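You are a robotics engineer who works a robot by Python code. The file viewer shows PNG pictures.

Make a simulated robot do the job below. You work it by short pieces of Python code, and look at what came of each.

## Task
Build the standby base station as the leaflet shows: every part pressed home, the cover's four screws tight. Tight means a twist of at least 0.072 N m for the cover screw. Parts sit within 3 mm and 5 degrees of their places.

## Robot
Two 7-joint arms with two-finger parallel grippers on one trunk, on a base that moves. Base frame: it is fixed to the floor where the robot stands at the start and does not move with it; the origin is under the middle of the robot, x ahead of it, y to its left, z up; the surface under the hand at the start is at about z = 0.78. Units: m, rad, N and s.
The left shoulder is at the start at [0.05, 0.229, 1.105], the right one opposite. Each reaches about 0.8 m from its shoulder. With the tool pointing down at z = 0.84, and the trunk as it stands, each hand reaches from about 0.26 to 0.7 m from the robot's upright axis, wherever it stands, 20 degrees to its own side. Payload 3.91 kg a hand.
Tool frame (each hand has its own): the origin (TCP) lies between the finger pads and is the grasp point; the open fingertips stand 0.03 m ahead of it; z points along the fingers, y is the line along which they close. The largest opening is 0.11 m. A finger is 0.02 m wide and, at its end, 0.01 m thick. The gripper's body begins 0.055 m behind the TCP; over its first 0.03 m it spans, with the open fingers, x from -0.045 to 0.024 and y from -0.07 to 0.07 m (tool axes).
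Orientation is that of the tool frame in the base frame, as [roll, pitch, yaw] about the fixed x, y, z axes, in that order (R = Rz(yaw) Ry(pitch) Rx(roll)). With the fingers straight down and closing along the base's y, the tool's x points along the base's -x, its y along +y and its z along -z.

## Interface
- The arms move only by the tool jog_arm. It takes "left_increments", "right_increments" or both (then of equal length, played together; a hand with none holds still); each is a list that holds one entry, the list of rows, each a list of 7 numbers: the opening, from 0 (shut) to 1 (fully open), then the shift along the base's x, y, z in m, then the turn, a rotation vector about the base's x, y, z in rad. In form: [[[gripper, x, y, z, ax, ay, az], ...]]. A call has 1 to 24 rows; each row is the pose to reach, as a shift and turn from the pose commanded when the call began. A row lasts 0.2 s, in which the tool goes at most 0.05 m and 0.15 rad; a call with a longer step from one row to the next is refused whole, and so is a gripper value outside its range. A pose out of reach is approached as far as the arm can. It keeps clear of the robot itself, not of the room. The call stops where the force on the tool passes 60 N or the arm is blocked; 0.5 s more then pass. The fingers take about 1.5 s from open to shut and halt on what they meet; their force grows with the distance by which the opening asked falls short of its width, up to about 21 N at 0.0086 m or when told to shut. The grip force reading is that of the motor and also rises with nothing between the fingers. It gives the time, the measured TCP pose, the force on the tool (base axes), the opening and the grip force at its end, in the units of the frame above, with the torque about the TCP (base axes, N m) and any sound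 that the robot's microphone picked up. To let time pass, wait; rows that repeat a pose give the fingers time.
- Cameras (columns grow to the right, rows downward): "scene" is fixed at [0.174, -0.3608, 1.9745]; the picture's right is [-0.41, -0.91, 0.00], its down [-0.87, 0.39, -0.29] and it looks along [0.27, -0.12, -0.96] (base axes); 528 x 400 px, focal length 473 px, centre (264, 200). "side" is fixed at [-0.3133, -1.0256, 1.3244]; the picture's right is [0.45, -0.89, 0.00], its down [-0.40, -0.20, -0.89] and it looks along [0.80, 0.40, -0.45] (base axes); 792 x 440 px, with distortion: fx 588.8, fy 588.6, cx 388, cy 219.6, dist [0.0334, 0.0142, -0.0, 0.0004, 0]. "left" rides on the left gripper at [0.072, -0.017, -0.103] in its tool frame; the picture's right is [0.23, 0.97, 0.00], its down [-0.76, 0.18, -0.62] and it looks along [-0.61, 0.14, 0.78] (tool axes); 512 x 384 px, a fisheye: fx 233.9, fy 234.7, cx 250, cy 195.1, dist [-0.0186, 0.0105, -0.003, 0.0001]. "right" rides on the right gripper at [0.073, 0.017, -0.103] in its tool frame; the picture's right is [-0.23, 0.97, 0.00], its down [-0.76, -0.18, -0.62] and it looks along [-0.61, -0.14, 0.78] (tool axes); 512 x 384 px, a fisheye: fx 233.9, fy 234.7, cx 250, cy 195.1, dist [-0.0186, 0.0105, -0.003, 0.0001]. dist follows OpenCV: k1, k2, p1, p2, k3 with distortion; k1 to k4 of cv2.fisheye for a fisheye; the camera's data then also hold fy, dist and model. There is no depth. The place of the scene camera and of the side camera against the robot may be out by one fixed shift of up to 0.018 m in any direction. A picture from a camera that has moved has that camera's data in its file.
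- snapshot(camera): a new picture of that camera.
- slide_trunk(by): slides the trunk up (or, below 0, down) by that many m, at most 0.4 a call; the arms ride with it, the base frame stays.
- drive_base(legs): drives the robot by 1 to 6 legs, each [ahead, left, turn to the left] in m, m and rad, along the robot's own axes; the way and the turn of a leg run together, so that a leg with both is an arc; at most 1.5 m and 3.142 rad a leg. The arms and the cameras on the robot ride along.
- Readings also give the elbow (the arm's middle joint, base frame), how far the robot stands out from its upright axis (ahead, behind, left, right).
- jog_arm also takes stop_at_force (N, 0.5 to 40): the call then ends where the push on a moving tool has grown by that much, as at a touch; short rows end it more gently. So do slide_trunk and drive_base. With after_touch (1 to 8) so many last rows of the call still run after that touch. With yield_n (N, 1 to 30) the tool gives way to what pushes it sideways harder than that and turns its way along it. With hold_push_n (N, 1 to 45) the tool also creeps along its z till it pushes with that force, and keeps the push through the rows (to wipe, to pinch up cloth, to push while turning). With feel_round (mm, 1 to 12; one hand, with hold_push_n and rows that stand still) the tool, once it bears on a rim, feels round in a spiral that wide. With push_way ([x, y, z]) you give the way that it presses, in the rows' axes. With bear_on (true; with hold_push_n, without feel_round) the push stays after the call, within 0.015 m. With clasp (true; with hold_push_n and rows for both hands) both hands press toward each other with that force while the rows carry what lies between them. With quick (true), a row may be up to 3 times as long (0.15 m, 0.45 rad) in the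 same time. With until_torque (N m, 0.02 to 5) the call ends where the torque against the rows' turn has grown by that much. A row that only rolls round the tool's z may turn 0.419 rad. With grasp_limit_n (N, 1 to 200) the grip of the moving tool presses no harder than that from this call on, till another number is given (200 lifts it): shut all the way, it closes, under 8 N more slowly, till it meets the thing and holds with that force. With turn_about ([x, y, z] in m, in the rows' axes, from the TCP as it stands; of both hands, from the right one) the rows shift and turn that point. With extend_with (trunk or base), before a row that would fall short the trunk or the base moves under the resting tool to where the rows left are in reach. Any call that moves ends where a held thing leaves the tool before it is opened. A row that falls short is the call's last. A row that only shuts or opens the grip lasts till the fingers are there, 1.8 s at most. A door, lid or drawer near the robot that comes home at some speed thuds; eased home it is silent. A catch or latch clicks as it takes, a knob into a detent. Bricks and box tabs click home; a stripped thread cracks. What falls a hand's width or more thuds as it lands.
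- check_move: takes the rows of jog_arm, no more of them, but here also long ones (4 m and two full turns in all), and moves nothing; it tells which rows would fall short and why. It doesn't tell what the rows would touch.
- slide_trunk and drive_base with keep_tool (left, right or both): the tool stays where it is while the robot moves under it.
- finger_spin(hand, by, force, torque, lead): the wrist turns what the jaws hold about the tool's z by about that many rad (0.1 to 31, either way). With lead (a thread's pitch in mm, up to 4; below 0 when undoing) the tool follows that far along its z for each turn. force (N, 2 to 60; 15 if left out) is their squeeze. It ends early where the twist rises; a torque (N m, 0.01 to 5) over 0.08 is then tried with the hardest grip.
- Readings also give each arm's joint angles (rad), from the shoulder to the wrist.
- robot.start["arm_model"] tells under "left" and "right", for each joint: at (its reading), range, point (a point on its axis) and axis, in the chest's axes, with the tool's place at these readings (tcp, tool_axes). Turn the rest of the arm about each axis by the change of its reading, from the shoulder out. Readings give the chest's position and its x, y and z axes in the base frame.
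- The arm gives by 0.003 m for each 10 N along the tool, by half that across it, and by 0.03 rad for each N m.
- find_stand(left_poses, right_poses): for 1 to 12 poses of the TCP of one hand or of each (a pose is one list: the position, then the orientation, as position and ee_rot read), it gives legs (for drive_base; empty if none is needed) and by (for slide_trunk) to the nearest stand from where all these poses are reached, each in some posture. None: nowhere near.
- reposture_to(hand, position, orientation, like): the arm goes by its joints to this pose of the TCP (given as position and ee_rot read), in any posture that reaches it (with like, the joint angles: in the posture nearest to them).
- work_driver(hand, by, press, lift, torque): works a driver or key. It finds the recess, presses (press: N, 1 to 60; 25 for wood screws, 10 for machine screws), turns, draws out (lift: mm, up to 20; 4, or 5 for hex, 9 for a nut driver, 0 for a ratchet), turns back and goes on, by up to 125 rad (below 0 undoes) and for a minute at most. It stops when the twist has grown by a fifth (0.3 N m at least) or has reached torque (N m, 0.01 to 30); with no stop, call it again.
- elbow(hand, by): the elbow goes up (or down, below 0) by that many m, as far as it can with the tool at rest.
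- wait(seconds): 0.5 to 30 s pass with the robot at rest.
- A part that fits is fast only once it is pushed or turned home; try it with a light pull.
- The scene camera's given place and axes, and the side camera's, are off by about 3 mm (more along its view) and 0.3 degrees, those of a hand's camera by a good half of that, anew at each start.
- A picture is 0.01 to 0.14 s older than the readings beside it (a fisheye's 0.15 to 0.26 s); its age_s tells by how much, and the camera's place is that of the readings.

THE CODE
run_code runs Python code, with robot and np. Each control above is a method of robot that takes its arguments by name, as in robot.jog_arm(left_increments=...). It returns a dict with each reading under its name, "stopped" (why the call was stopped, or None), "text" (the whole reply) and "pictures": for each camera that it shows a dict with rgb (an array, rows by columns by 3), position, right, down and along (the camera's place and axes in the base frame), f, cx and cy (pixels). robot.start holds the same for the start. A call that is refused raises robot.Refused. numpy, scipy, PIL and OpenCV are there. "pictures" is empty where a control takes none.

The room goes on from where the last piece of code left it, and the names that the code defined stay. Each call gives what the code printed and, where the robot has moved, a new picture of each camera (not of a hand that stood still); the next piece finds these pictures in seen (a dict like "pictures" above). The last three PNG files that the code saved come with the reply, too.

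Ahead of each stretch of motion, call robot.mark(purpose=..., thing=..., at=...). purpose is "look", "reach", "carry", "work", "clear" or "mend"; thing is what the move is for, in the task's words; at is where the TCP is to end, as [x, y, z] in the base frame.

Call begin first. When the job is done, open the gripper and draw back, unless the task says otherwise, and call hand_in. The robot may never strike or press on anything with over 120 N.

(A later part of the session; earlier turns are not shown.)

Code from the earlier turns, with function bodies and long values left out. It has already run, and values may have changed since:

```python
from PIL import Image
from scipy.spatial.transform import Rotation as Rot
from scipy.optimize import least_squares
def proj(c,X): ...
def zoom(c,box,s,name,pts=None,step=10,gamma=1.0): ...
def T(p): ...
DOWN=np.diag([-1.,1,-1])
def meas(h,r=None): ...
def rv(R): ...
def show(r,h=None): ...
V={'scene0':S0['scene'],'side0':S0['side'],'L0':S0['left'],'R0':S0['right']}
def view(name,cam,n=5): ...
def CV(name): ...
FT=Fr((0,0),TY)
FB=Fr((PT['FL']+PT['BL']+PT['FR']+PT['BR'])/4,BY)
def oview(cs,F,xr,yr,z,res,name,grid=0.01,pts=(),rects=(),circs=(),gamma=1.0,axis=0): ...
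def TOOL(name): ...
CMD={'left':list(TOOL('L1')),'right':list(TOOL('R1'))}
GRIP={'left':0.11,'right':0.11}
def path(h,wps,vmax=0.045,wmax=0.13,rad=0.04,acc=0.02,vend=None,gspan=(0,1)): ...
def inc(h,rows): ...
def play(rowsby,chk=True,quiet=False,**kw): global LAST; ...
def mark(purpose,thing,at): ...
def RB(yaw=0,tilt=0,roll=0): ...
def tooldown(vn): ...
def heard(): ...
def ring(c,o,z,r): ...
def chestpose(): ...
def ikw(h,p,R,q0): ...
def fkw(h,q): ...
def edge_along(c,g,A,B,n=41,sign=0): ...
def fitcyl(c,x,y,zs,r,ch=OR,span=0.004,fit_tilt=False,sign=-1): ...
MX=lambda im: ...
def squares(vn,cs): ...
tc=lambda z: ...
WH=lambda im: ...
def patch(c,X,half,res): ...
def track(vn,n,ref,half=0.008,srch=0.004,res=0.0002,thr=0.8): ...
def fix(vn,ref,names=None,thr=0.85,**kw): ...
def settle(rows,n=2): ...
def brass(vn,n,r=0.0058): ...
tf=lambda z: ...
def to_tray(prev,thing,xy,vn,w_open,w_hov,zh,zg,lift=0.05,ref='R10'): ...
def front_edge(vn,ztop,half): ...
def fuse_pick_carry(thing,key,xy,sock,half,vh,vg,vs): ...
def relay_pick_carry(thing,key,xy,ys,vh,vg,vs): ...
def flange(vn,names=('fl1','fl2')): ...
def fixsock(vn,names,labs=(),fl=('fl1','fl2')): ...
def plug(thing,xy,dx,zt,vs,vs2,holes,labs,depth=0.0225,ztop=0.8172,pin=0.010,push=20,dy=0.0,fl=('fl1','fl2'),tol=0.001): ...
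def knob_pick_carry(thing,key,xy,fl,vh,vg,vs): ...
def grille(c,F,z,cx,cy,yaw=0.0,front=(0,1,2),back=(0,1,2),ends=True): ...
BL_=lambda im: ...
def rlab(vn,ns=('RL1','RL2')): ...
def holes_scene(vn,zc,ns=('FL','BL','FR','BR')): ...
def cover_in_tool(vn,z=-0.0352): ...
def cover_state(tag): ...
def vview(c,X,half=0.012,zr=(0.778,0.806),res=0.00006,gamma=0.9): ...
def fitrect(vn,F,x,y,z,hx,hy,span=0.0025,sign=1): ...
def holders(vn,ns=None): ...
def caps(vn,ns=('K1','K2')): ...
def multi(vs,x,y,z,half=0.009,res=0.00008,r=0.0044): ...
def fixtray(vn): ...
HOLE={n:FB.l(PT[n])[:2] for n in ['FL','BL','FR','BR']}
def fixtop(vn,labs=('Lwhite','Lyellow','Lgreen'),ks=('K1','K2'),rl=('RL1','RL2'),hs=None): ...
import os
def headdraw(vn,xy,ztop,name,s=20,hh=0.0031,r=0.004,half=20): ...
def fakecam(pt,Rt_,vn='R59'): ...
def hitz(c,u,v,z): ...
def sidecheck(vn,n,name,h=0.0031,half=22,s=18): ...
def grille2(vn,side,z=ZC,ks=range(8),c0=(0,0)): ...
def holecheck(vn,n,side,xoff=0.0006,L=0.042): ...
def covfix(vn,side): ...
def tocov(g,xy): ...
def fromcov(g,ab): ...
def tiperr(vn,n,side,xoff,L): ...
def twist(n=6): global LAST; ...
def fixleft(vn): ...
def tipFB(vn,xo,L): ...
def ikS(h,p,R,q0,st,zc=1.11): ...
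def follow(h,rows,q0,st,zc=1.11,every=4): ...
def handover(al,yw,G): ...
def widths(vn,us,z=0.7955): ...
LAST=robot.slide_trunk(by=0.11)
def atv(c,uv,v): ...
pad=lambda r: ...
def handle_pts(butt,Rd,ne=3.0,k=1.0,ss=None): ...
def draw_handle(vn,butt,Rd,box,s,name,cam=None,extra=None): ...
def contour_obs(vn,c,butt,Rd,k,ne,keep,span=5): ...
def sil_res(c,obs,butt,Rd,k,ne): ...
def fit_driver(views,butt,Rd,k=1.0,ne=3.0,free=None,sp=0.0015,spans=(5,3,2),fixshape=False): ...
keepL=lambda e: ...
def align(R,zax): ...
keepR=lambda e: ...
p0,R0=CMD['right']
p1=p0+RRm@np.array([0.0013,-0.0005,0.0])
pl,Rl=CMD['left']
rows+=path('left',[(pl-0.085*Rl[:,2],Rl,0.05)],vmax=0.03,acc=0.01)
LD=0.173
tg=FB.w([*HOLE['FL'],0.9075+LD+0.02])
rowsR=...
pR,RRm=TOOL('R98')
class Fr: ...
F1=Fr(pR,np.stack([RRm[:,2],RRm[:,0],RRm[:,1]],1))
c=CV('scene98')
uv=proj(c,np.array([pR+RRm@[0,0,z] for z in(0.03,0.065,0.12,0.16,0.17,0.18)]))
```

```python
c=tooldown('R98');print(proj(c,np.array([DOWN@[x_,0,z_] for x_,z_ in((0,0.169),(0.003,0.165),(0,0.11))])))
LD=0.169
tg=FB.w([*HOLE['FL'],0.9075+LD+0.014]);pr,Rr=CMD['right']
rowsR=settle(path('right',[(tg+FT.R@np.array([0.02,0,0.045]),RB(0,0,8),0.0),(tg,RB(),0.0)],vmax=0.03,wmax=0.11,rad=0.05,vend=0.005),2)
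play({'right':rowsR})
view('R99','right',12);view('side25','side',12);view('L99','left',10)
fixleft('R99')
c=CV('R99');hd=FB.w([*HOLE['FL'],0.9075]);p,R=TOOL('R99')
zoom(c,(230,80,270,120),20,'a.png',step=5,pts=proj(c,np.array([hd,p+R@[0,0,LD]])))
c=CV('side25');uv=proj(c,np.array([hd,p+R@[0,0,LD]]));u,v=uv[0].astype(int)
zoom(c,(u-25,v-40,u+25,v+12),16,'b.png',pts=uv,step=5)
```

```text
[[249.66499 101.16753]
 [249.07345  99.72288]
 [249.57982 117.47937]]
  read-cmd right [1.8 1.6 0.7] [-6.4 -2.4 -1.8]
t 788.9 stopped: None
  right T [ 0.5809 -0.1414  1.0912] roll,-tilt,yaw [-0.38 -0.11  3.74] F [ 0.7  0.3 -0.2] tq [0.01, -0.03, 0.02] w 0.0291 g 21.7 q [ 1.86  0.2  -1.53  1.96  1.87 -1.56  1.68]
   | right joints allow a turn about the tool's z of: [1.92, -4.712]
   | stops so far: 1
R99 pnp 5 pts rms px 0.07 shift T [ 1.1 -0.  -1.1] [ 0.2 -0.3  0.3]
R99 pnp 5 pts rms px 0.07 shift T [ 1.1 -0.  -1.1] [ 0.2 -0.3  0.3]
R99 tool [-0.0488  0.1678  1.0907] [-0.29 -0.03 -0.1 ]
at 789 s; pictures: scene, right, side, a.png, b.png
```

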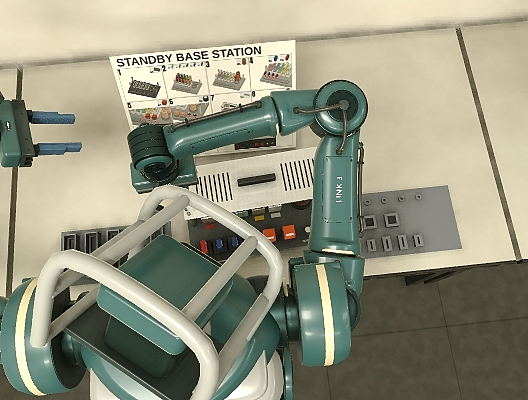

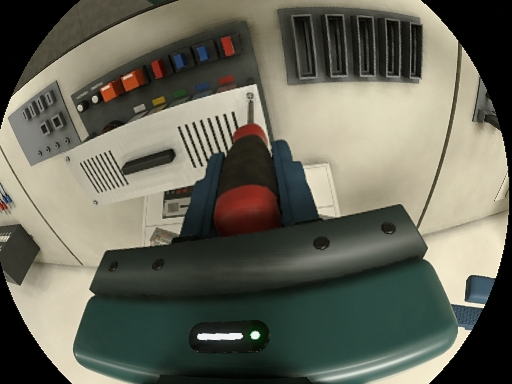

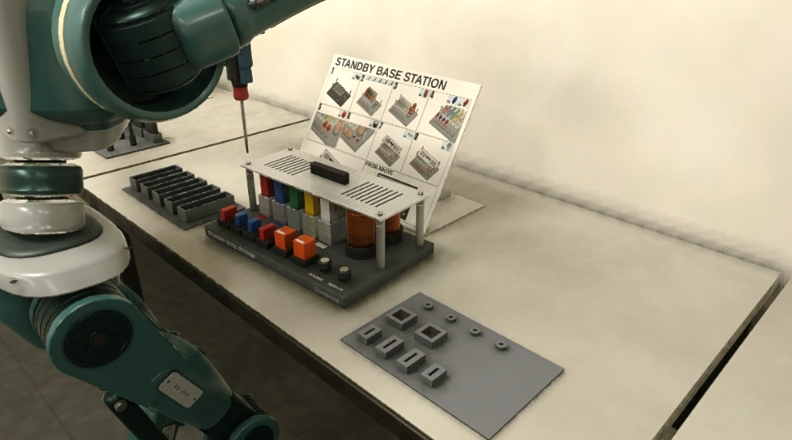

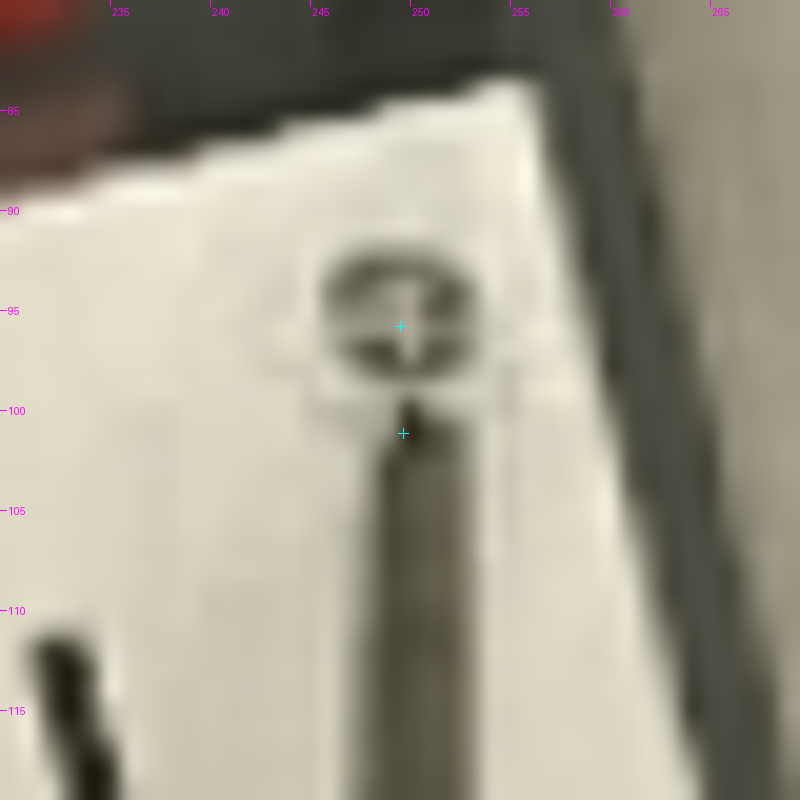

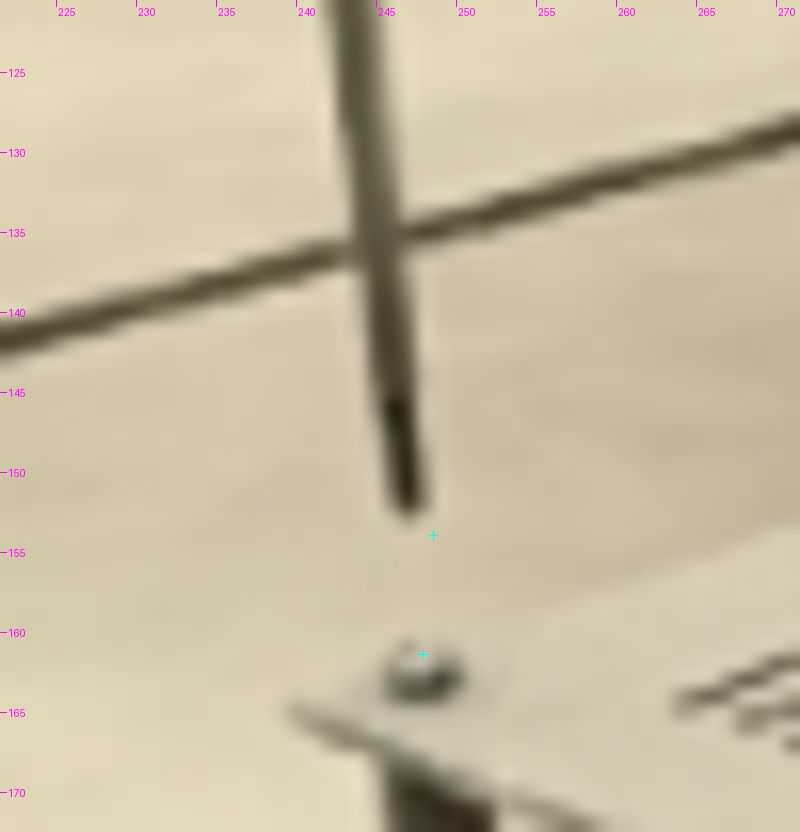

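```python
cR,cS=CV('R99'),CV('side25');p,R=TOOL('R99')
# head from both views at known height
s=least_squares(lambda q:np.r_[(proj(cR,np.array([FB.w([q[0],q[1],0.9062])]))[0]-[249.5,95.4])/0.3,(proj(cS,np.array([FB.w([q[0],q[1],0.9062])]))[0][0]-248.05)/0.3],HOLE['FL'],x_scale=0.001);print('head',s.x,HOLE['FL'],s.fun)
f=lambda t:np.r_[(proj(cR,np.array([p+R@t]))[0]-[250.7,100.3])/[0.25,0.7],(proj(cS,np.array([p+R@t]))[0]-[247.1,153.0])/[0.35,0.5]]
s2=least_squares(f,[0,0,0.169],x_scale=0.001);TIP=s2.x;print('tip in tool',np.round(TIP,4),np.round(s2.fun,2),'tip FB',np.round(FB.l(p+R@TIP),4))
```

```text
head [-0.05195  0.16738] [-0.05179  0.16739] [-0.08791  0.21069 -0.32348]
tip in tool [0.0017 0.0017 0.1668] [ 0.04 -0.37  0.27 -0.16] tip FB [-0.0504  0.1686  0.9239]
at 789 s; pictures: none, as the robot has not moved
```

```python
def aim(vn,n,gap=0.0055,gain=0.8):
    p,R=TOOL(vn);p0,R0=CMD['right']
    Rn=align(R,np.array([0,0,-1.]));Rc=Rot.from_rotvec(0.6*rv(Rn@R.T)).as_matrix()
    tip=p+R@TIP;want=FB.w([*HOLE[n],0.9075+gap]);d=want-tip;d[:2]*=gain
    pn=p0+d-(Rc@R@TIP-R@TIP);print('tip move',np.round(FB.R.T@d*1000,1));return pn,Rc@R0
def tiprep(vn,sn,n,fix):
    fix(vn);p,R=TOOL(vn);hd=FB.w([*HOLE[n],0.9075]);print('tip-head mm',np.round(FB.R.T@(p+R@TIP-hd)*1000,1))
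    c=CV(vn);uv=proj(c,np.array([hd,p+R@TIP]));u,v=uv[0].astype(int);a=np.array(zoom(c,(u-15,v-15,u+15,v+20),20,'c.png',step=5,pts=uv))
    c=CV(sn);uv=proj(c,np.array([hd,p+R@TIP]));u,v=uv[0].astype(int);b=np.array(zoom(c,(u-15,v-25,u+15,v+10),20,'c.png',step=5,pts=uv))
    Image.fromarray(np.concatenate([a,b],1)).save('a.png');os.remove('c.png')
pn,Rn=aim('R99','FL')
play({'right':settle(path('right',[(pn,Rn,0.0)],vmax=0.01,acc=0.004),2)},chk=False)
view('R100','right',12);view('side26','side',12);tiprep('R100','side26','FL',fixleft)
```

```text
tip move [ -1.1  -1.  -10.9]
  read-cmd right [1.2 1.5 0.5] [ 3.8 -3.1 -1.8]
t 790.0 stopped: None
  right T [ 0.5793 -0.1431  1.0801] roll,-tilt,yaw [ 0.38 -0.17  3.74] F [0.1 0.1 0.1] tq [0.02, -0.02, 0.0] w 0.0291 g 21.2 q [ 1.84  0.22 -1.54  1.98  1.85 -1.54  1.69]
   | right joints allow a turn about the tool's z of: [1.92, -4.712]
   | stops so far: 1
R100 pnp 5 pts rms px 0.06 shift T [ 0.6 -0.9 -0.6] [-0.  -0.2 -0.1]
R100 pnp 5 pts rms px 0.06 shift T [ 0.6 -0.9 -0.6] [-0.  -0.2 -0.1]
R100 tool [-0.0508  0.1651  1.0802] [ 0.32 -0.15 -0.1 ]
tip-head mm [-0.3  0.3  5.9]
at 790 s; pictures: scene, right, side, a.png
```

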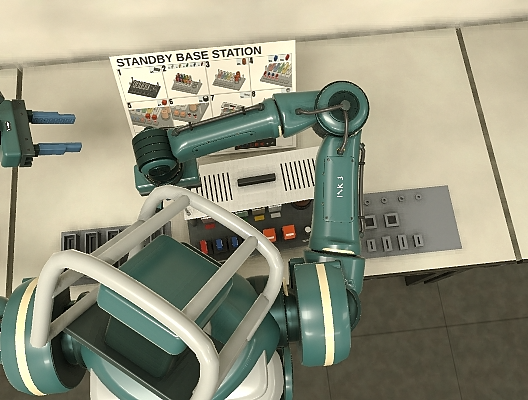

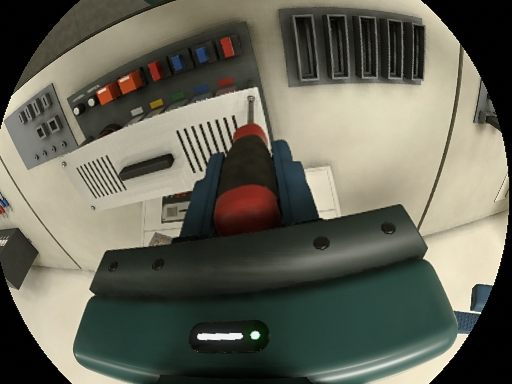

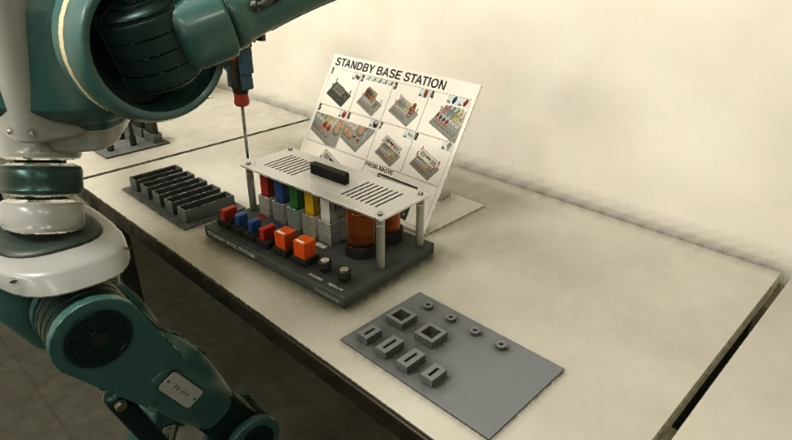

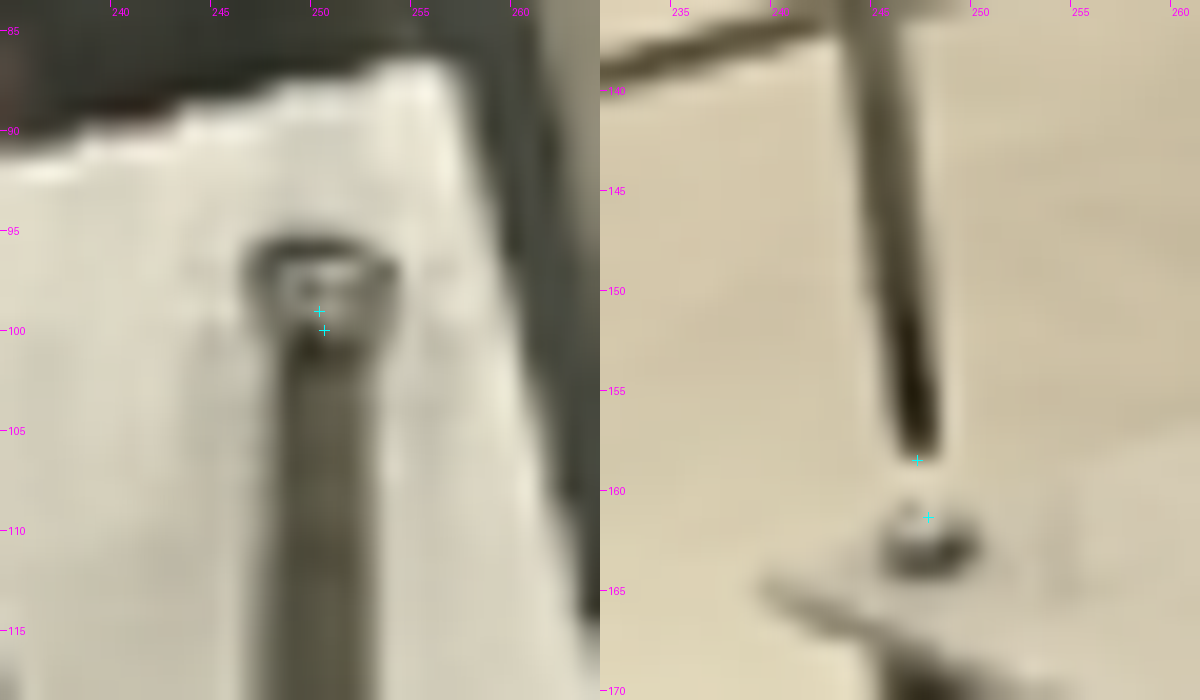

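```python
mark('work','cover screw',CMD['right'][0]-[0,0,0.008])
LAST=robot.work_driver(hand='right',by=6.3,press=10,lift=4,torque=0.11)
show(LAST,'right');CMD['right']=list(meas('right'))
view('R101','right',12);view('side27','side',12)
Image.fromarray(V['R101']['rgb']).resize((1024,768),Image.BICUBIC).save('b.png')
c=CV('side27');p,R=TOOL('R101');uv=proj(c,np.array([FB.w([*HOLE['FL'],0.9075]),p+R@TIP]));u,v=uv[0].astype(int);zoom(c,(u-20,v-30,u+20,v+10),18,'a.png',step=5,pts=uv)
print(np.round(FB.l(p+R@TIP),4))
```

```text
t 811.9 stopped: the twist has grown
  right T [ 0.5758 -0.1437  1.0714] roll,-tilt,yaw [ -0.84  -0.29 143.44] F [-0.7 -0.5  0.5] tq [0.01, -0.04, 0.02] w 0.0291 g 20.4 q [ 1.64  0.19 -1.38  2.    1.7  -1.72 -0.69]
   | stops so far: 1
   | turned: 0.07
   | stopped: the twist has grown
[-0.0519  0.1666  0.9043]
at 812 s; pictures: scene, right, side, b.png, a.png
```

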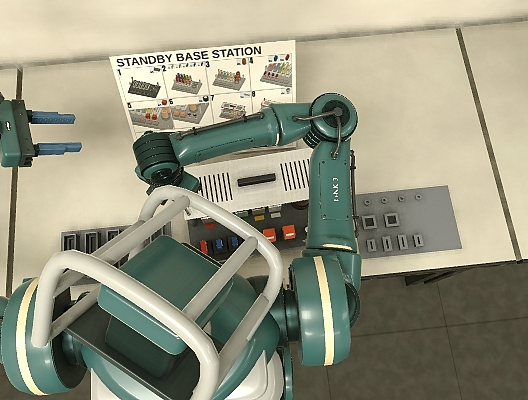

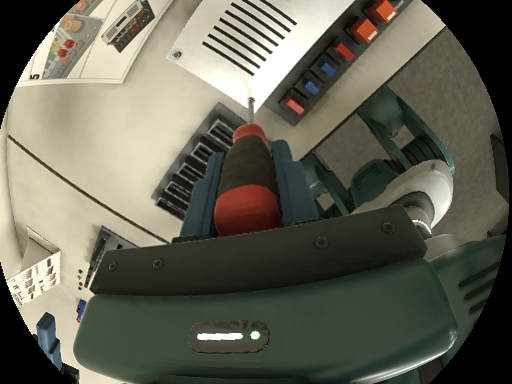

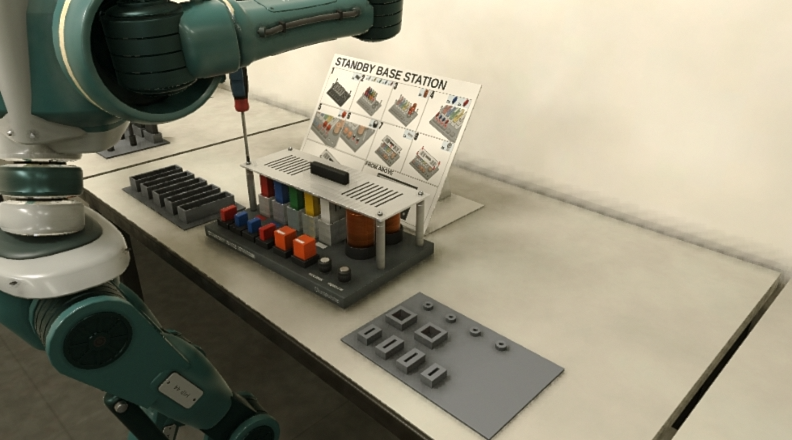

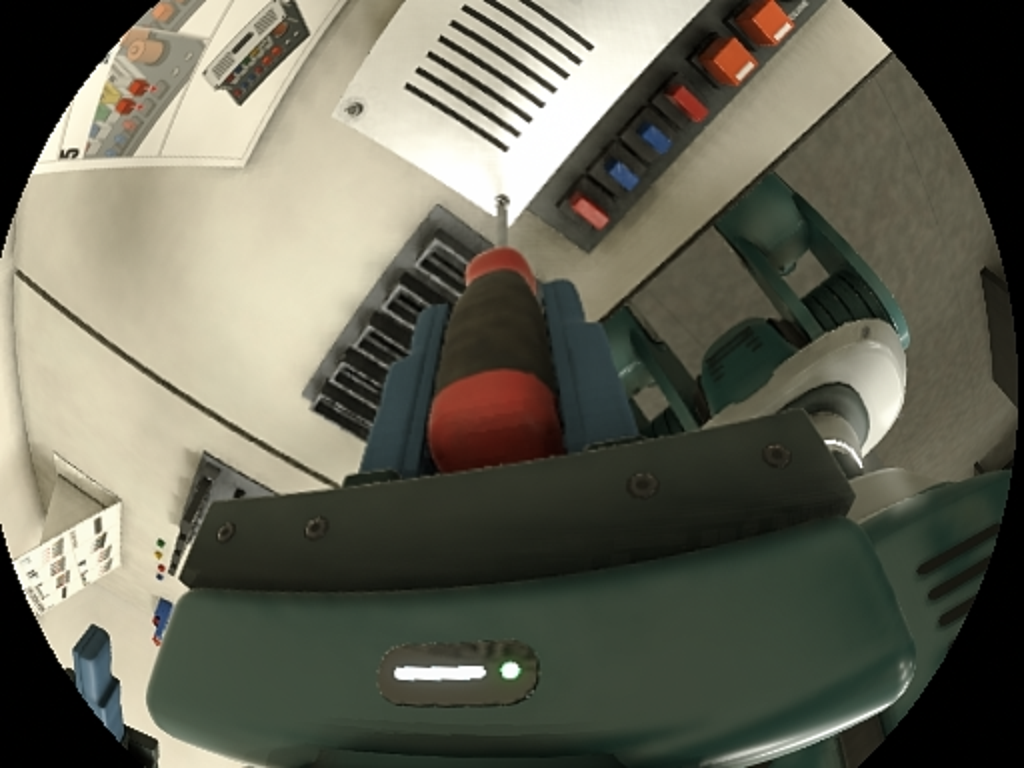

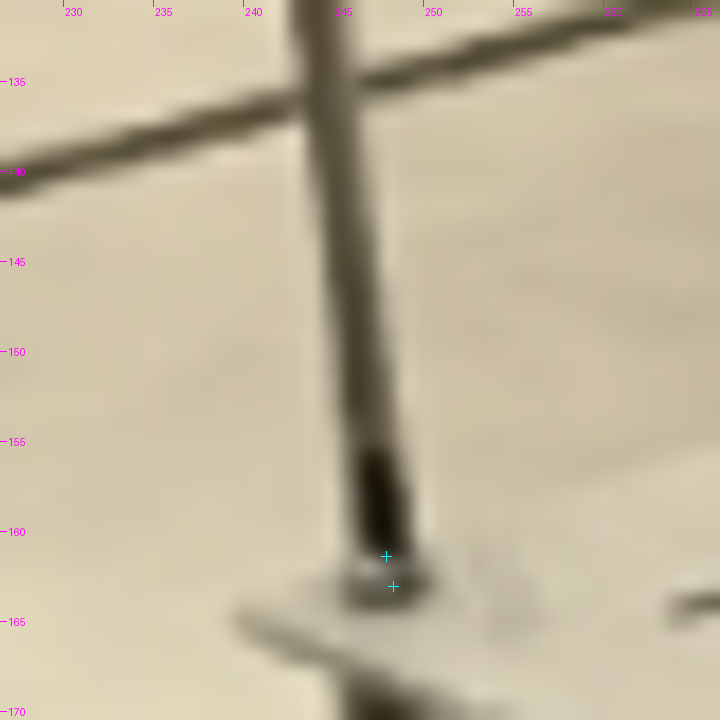

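```python
def checktwist(tq=0.10,n=24,step=0.01,N=8):
    global LAST
    p0,R0=CMD['right'];tip=p0+R0@TIP;ax=R0@(TIP-np.array([0.001,0,0]));ax/=np.linalg.norm(ax)
    rows=[]
    for a in np.r_[0,0,0,np.arange(1,n-2)*step]:
        Q=Rot.from_rotvec(ax*a).as_matrix();rows.append((tip+Q@(p0-tip),Q@R0,0.0))
    play({'right':rows},chk=False,hold_push_n=N,until_torque=tq)
    print('turned',np.round(rv(meas('right')[1]@R0.T),3),'tq',LAST['right_ft_torque'],'F',LAST['right_force'])
checktwist()
o=twist(6);print(o,np.mean(o),LAST['right_mean force'])
```

```text
t 815.6 stopped: stopped in row 14 (right hand): the torque grew by the amount asked; the commanded pose is now the measured one
  right T [ 0.5754 -0.1437  1.0714] roll,-tilt,yaw [ -0.84  -0.11 138.28] F [-0.6  0.1 -0.5] tq [-0.02, -0.03, 0.02] w 0.0291 g 20.7 q [ 1.64  0.19 -1.38  2.    1.7  -1.72 -0.6 ]
   | right joints allow a turn about the tool's z of: [3.665, -2.269]
   | stops so far: 1
   | stopped in row 14 (right hand): the torque grew by the amount asked; the commanded pose is now the measured one
turned [-0.003 -0.002 -0.09 ] tq [-0.02, -0.03, 0.02] F [-0.5, 0.3, -0.5]
[0.04, 0.04, 0.02, 0.07, 0.05, 0.07] 0.04833333333333334 [0.43, 0.06, -0.18]
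at 819 s; pictures: scene, right, side
```

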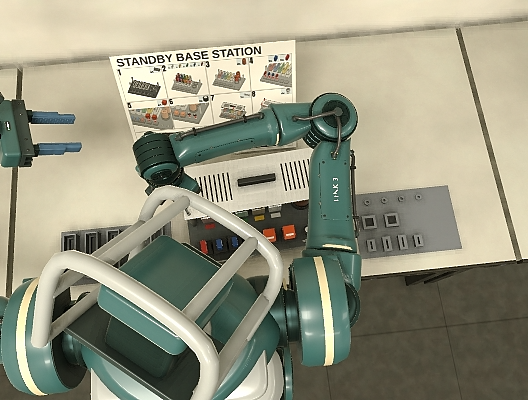

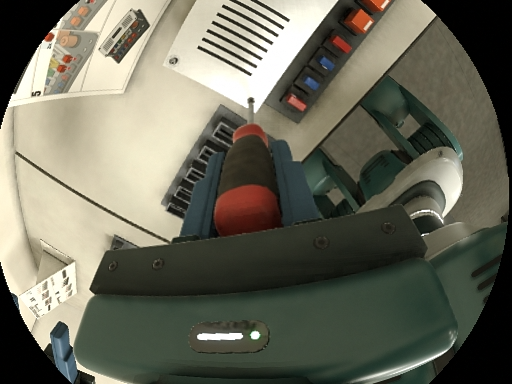

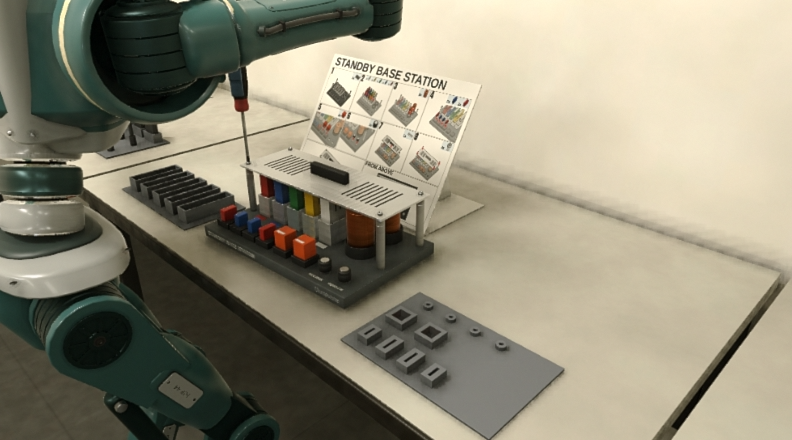

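```python
CMD['right']=list(meas('right'))
def toscrew(n,yaw,gap=0.008):
    p0,R0=CMD['right'];Rn=RB(yaw-3.85);tg=FB.w([*HOLE[n],0.9075+gap])-Rn@TIP
    mark('carry','screwdriver',tg)
    wps=[(p0+[0,0,0.028],R0,0.0),(np.r_[tg[:2],p0[2]+0.03],Rn,0.0),(tg,Rn,0.0)]
    rows=settle(path('right',wps,vmax=0.04,rad=[0.012,0.015],acc=0.008,vend=0.004),2);print(len(rows))
    return play({'right':rows})
def tiprep2(vn,sn,n,side):
    g,zt=covfix(vn,side);h=fromcov(g,tocov(np.array([-0.0003,0,-0.002]),HOLE[n]));hd=FB.w([*h,zt+0.004])
    p,R=TOOL(vn);e=FB.R.T@(p+R@TIP-hd);print('cover',np.round(g,4),round(zt,4),'tip-head mm',np.round(e*1000,1),'tip-head by readings',np.round((FB.l(p+R@TIP)-[*HOLE[n],0.9075])*1000,1))
    c=CV(vn);uv=proj(c,np.array([hd,p+R@TIP]));u,v=uv[0].astype(int);a=np.array(zoom(c,(u-15,v-15,u+15,v+20),20,'c.png',step=5,pts=uv))
    hs=FB.w([*HOLE[n],0.9075]);c=CV(sn);uv=proj(c,np.array([hs,hs+FB.R@e]));u,v=uv[0].astype(int);b=np.array(zoom(c,(u-15,v-25,u+15,v+10),20,'c.png',step=5,pts=uv))
    Image.fromarray(np.concatenate([a,b],1)).save('a.png');os.remove('c.png');return e
toscrew('FR',110)
view('R102','right',12);view('side28','side',12);e=tiprep2('R102','side28','FR',-1)
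```

```text
19
  read-cmd right [2.2 1.6 0.2] [ 0.5 -1.5 -2.3]
t 822.5 stopped: None
  right T [ 0.6048 -0.4734  1.0825] roll,-tilt,yaw [ -0.09   0.   109.87] F [-0.7 -0.2 -0.7] tq [-0.02, 0.01, -0.01] w 0.0291 g 20.5 q [ 1.57  1.33 -1.26  2.22  1.76 -1.82 -1.  ]
   | right joints allow a turn about the tool's z of: [4.014, -1.92]
   | stops so far: 1
cover [-0.0006 -0.0002  0.0017  0.9984] 0.9035 tip-head mm [3.1 2.  8.3] tip-head by readings [3.4 1.7 8.3]
at 823 s; pictures: scene, right, side, a.png
```

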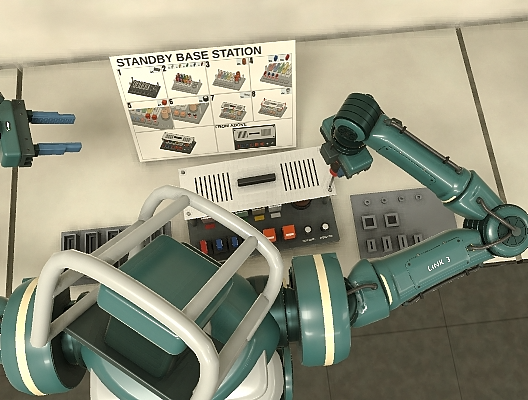

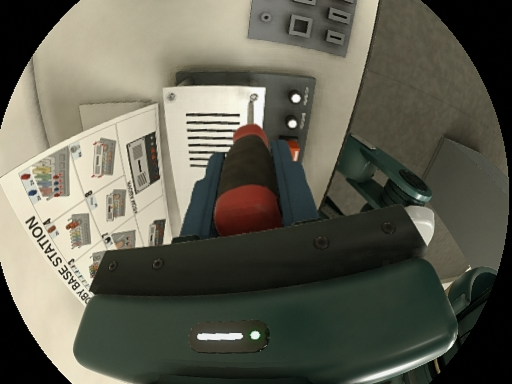

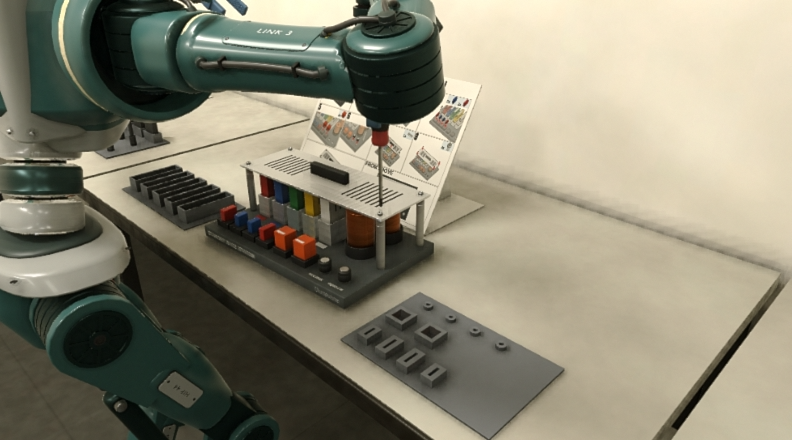

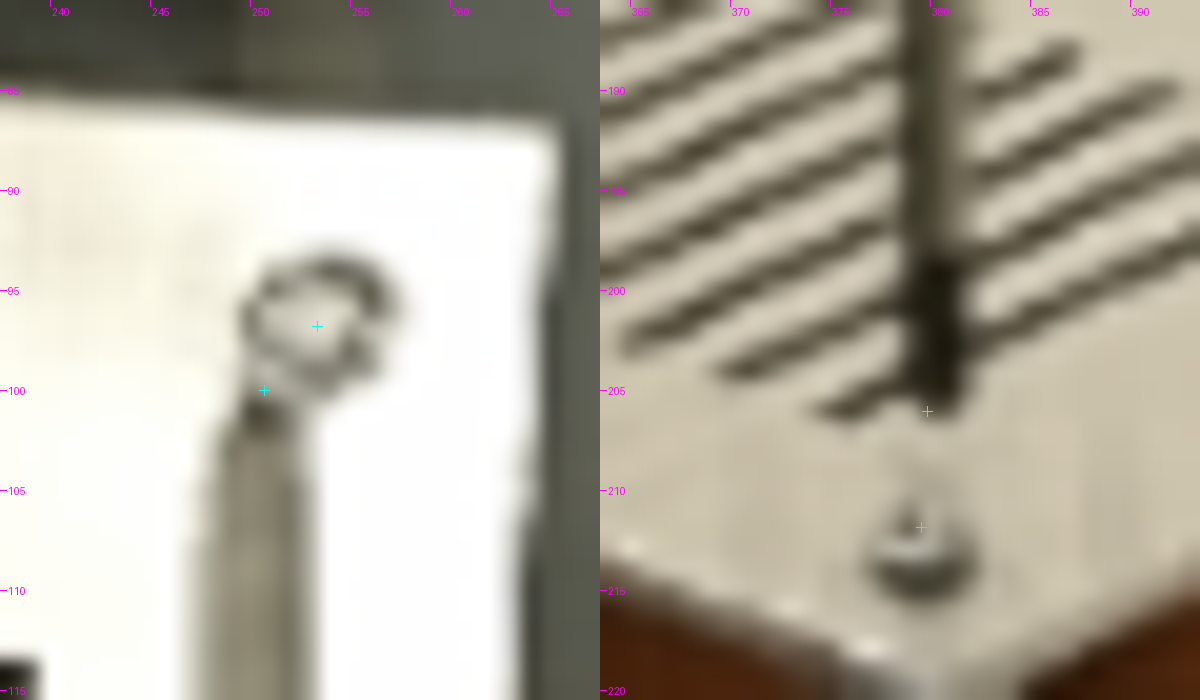

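```python
def nudge(d):
    p0,R0=CMD['right'];d=FB.R@np.array(d)
    play({'right':settle([(p0+d*0.5,R0,0.0),(p0+d,R0,0.0)],2)},chk=False,quiet=True)
nudge([-0.0029,-0.0016,-0.0023])
view('R103','right',12);view('side29','side',12);e=tiprep2('R103','side29','FR',-1)
```

```text
cover [-0.0007 -0.0007 -0.0016  1.001 ] 0.9031 tip-head mm [-0.3  0.5  5.8] tip-head by readings [-0.6 -0.2  5.4]
at 823 s; pictures: scene, right, side, a.png
```

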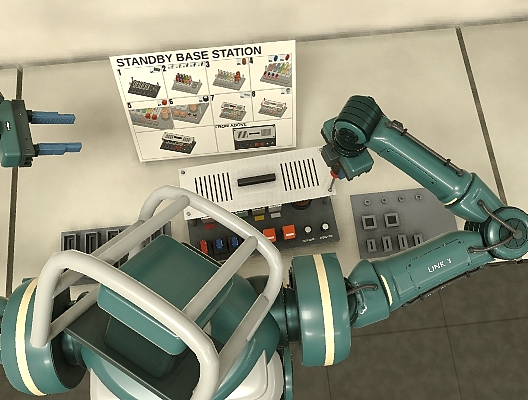

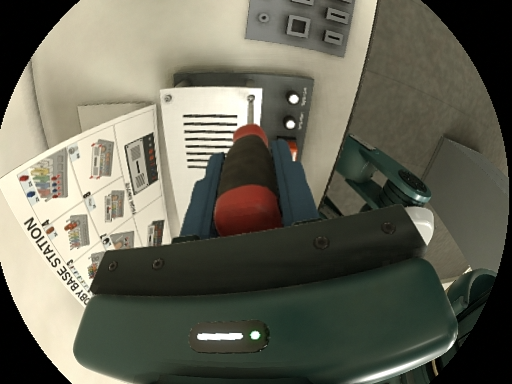

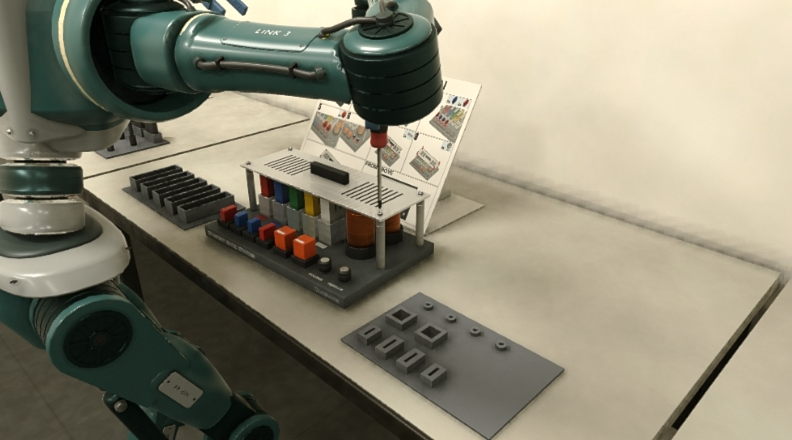

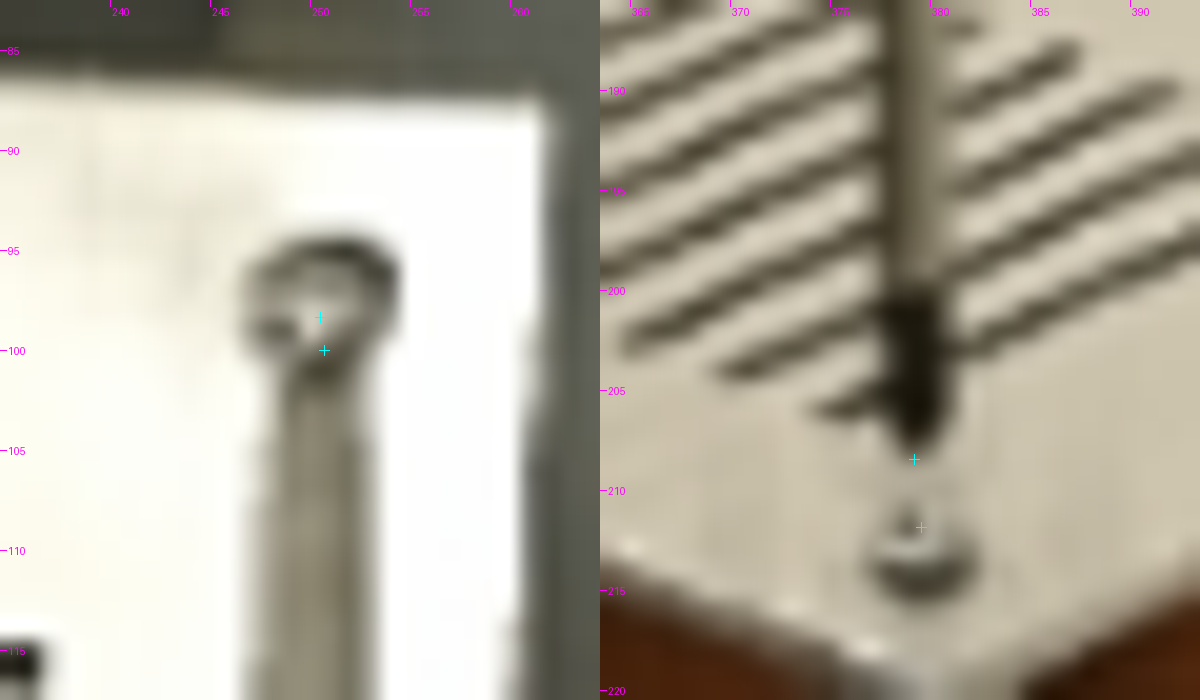

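```python
def drivescrew(n,vn,sn,torque=0.11):
    global LAST
    mark('work','cover screw',CMD['right'][0]-[0,0,0.008])
    LAST=robot.work_driver(hand='right',by=6.3,press=10,lift=4,torque=torque)
    show(LAST,'right');CMD['right']=list(meas('right'))
    view(vn,'right',12);view(sn,'side',12)
    c=CV(sn);p,R=TOOL(vn);uv=proj(c,np.array([FB.w([*HOLE[n],0.9075]),p+R@TIP]));u,v=uv[0].astype(int);b=np.array(zoom(c,(u-15,v-25,u+15,v+10),20,'c.png',step=5,pts=uv))
    a=np.array(zoom(V[vn],(235,85,265,120),20,'c.png',step=5));Image.fromarray(np.concatenate([a,b],1)).save('a.png');os.remove('c.png')
    print('tip-head',np.round((FB.l(p+R@TIP)-[*HOLE[n],0.9075])*1000,1))
drivescrew('FR','R104','side30')
```

```text
t 842.4 stopped: the twist has grown
  right T [ 0.6001 -0.4761  1.0712] roll,-tilt,yaw [-1.24 -0.06 59.33] F [-0.1  0.6  0. ] tq [0.02, -0.04, -0.02] w 0.0291 g 21.0 q [ 1.5   1.35 -1.22  2.26  1.72 -1.8  -0.12]
   | stops so far: 1
   | turned: 0.07
   | stopped: the twist has grown
tip-head [ 0.1 -1.3 -3. ]
at 842 s; pictures: scene, right, side, a.png
```

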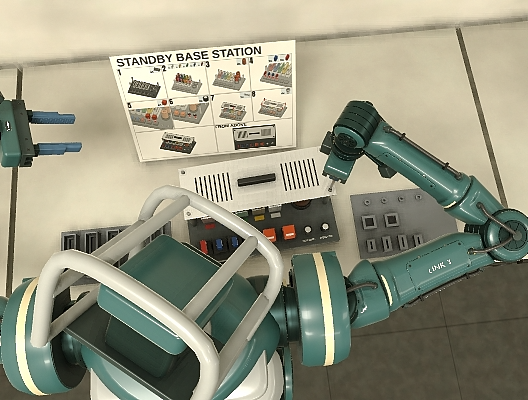

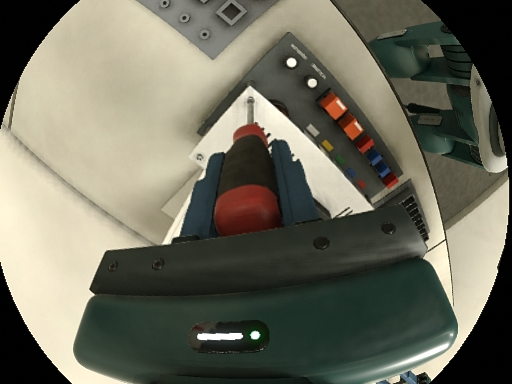

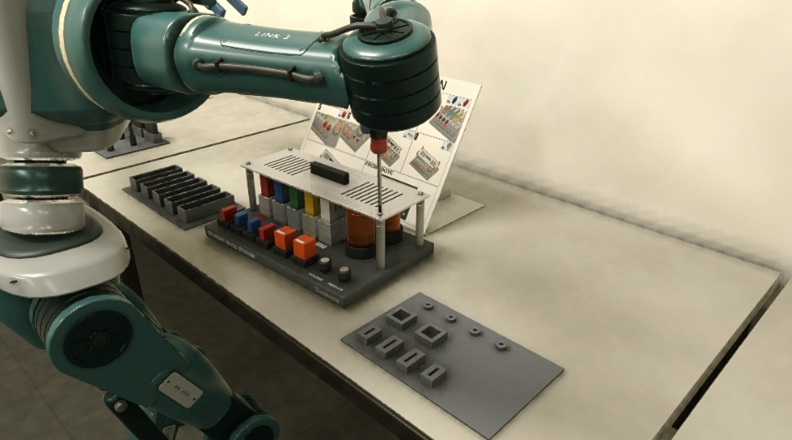

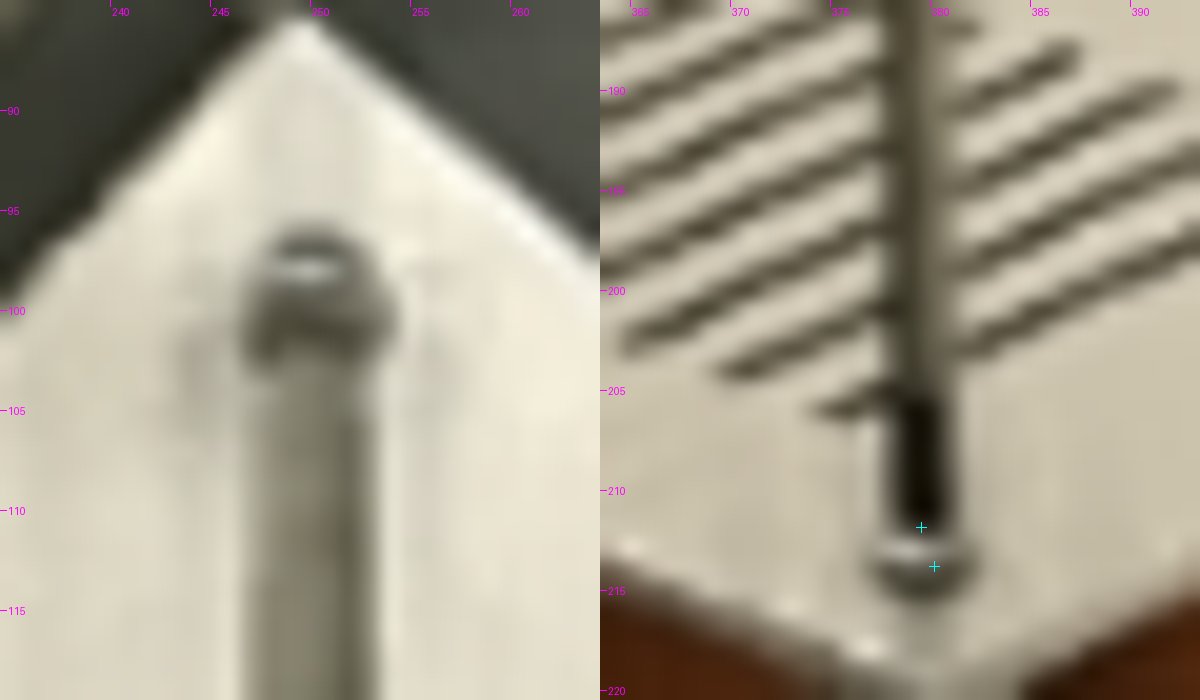

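```python
def loadstep(a=0.012):
    p0,R0=CMD['right'];tip=p0+R0@TIP;ax=R0[:,2];rows=[]
    for b in(a*0.5,a):
        Q=Rot.from_rotvec(ax*b).as_matrix();rows.append((tip+Q@(p0-tip)+ax*0.003,Q@R0,0.0))
    play({'right':rows},chk=False,quiet=True);print('tq',LAST['right_ft_torque'],'F',LAST['right_force'],heard())
checktwist()
loadstep(0.012)
o=twist(6);print(o,np.mean(o),LAST['right_mean force'])
```

```text
t 846.0 stopped: stopped in row 14 (right hand): the torque grew by the amount asked; the commanded pose is now the measured one
  right T [ 0.6019 -0.4745  1.0699] roll,-tilt,yaw [-0.95  0.4  53.94] F [ 0.3  0.2 -0.2] tq [-0.02, 0.03, 0.05] w 0.0291 g 21.1 q [ 1.5   1.34 -1.22  2.26  1.72 -1.81 -0.02]
   | right joints allow a turn about the tool's z of: [2.967, -2.967]
   | stops so far: 1
   | stopped in row 14 (right hand): the torque grew by the amount asked; the commanded pose is now the measured one
turned [-0.001  0.009 -0.094] tq [-0.02, 0.03, 0.05] F [0.3, 0.1, -0.2]
tq [0.02, 0.17, 0.11] F [-0.9, 0.1, 8.6] []
[0.09, 0.1, 0.1, 0.07, 0.09, 0.11] 0.09333333333333334 [-0.68, 0.4, 7.35]
at 850 s; pictures: scene, right, side
```

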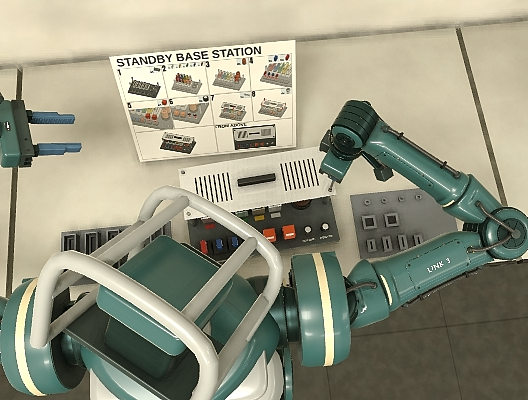

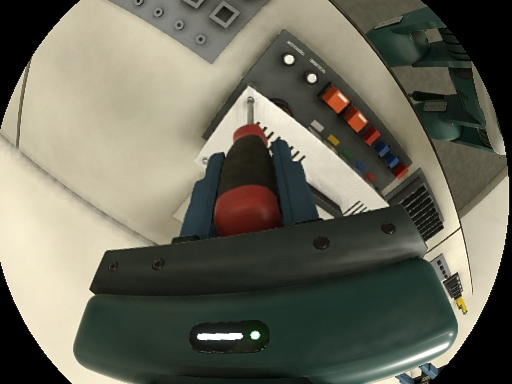

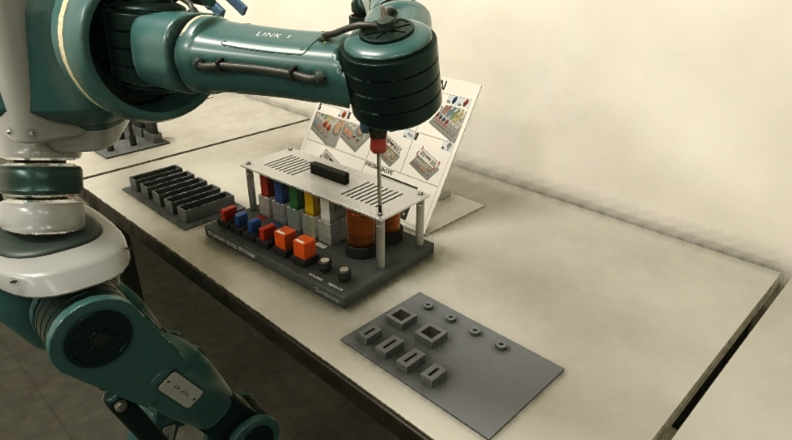

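```python
def toscrew(n,yaw,gap=0.007,unload=0.0,bias=(0,0)):
    p0,R0=CMD['right'];Rn=RB(yaw-3.85);tg=FB.w([HOLE[n][0]+bias[0],HOLE[n][1]+bias[1],0.9075+gap])-Rn@TIP
    mark('carry','screwdriver',tg);pre=[]
    if unload:
        R0=Rot.from_rotvec(-unload*R0[:,2]).as_matrix()@R0;p0=p0-R0[:,2]*0.003;pre=[(p0,R0,0.0)]
    sv=CMD['right'];CMD['right']=[p0,R0]
    wps=[(p0-R0[:,2]*0.026,R0,0.0),(np.r_[tg[:2],p0[2]+0.028],Rn,0.0),(tg,Rn,0.0)]
    rows=pre+settle(path('right',wps,vmax=0.04,rad=[0.012,0.015],acc=0.008,vend=0.004),2);CMD['right']=sv;print(len(rows))
    return play({'right':rows})
toscrew('BR',95,unload=0.04,bias=(-0.001,-0.001))
view('R105','right',12);view('side31','side',12);e=tiprep2('R105','side31','BR',-1)
```

```text
17
  read-cmd right [ 0.2  0.8 -0.3] [ 0.9  0.7 -0.5]
t 853.0 stopped: None
  right T [ 0.7057 -0.4688  1.081 ] roll,-tilt,yaw [ 0.03 -0.06 94.97] F [ 0.3 -0.  -1.4] tq [-0.02, -0.01, -0.01] w 0.0291 g 20.5 q [ 1.49  1.06 -1.21  1.85  1.62 -1.86 -0.88]
   | right joints allow a turn about the tool's z of: [3.84, -2.094]
   | stops so far: 1
cover [-0.     -0.0007 -0.0019  0.9992] 0.9024 tip-head mm [-0.3 -0.5  8.3] tip-head by readings [ 0.  -1.1  7.2]
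at 853 s; pictures: scene, right, side, a.png
```

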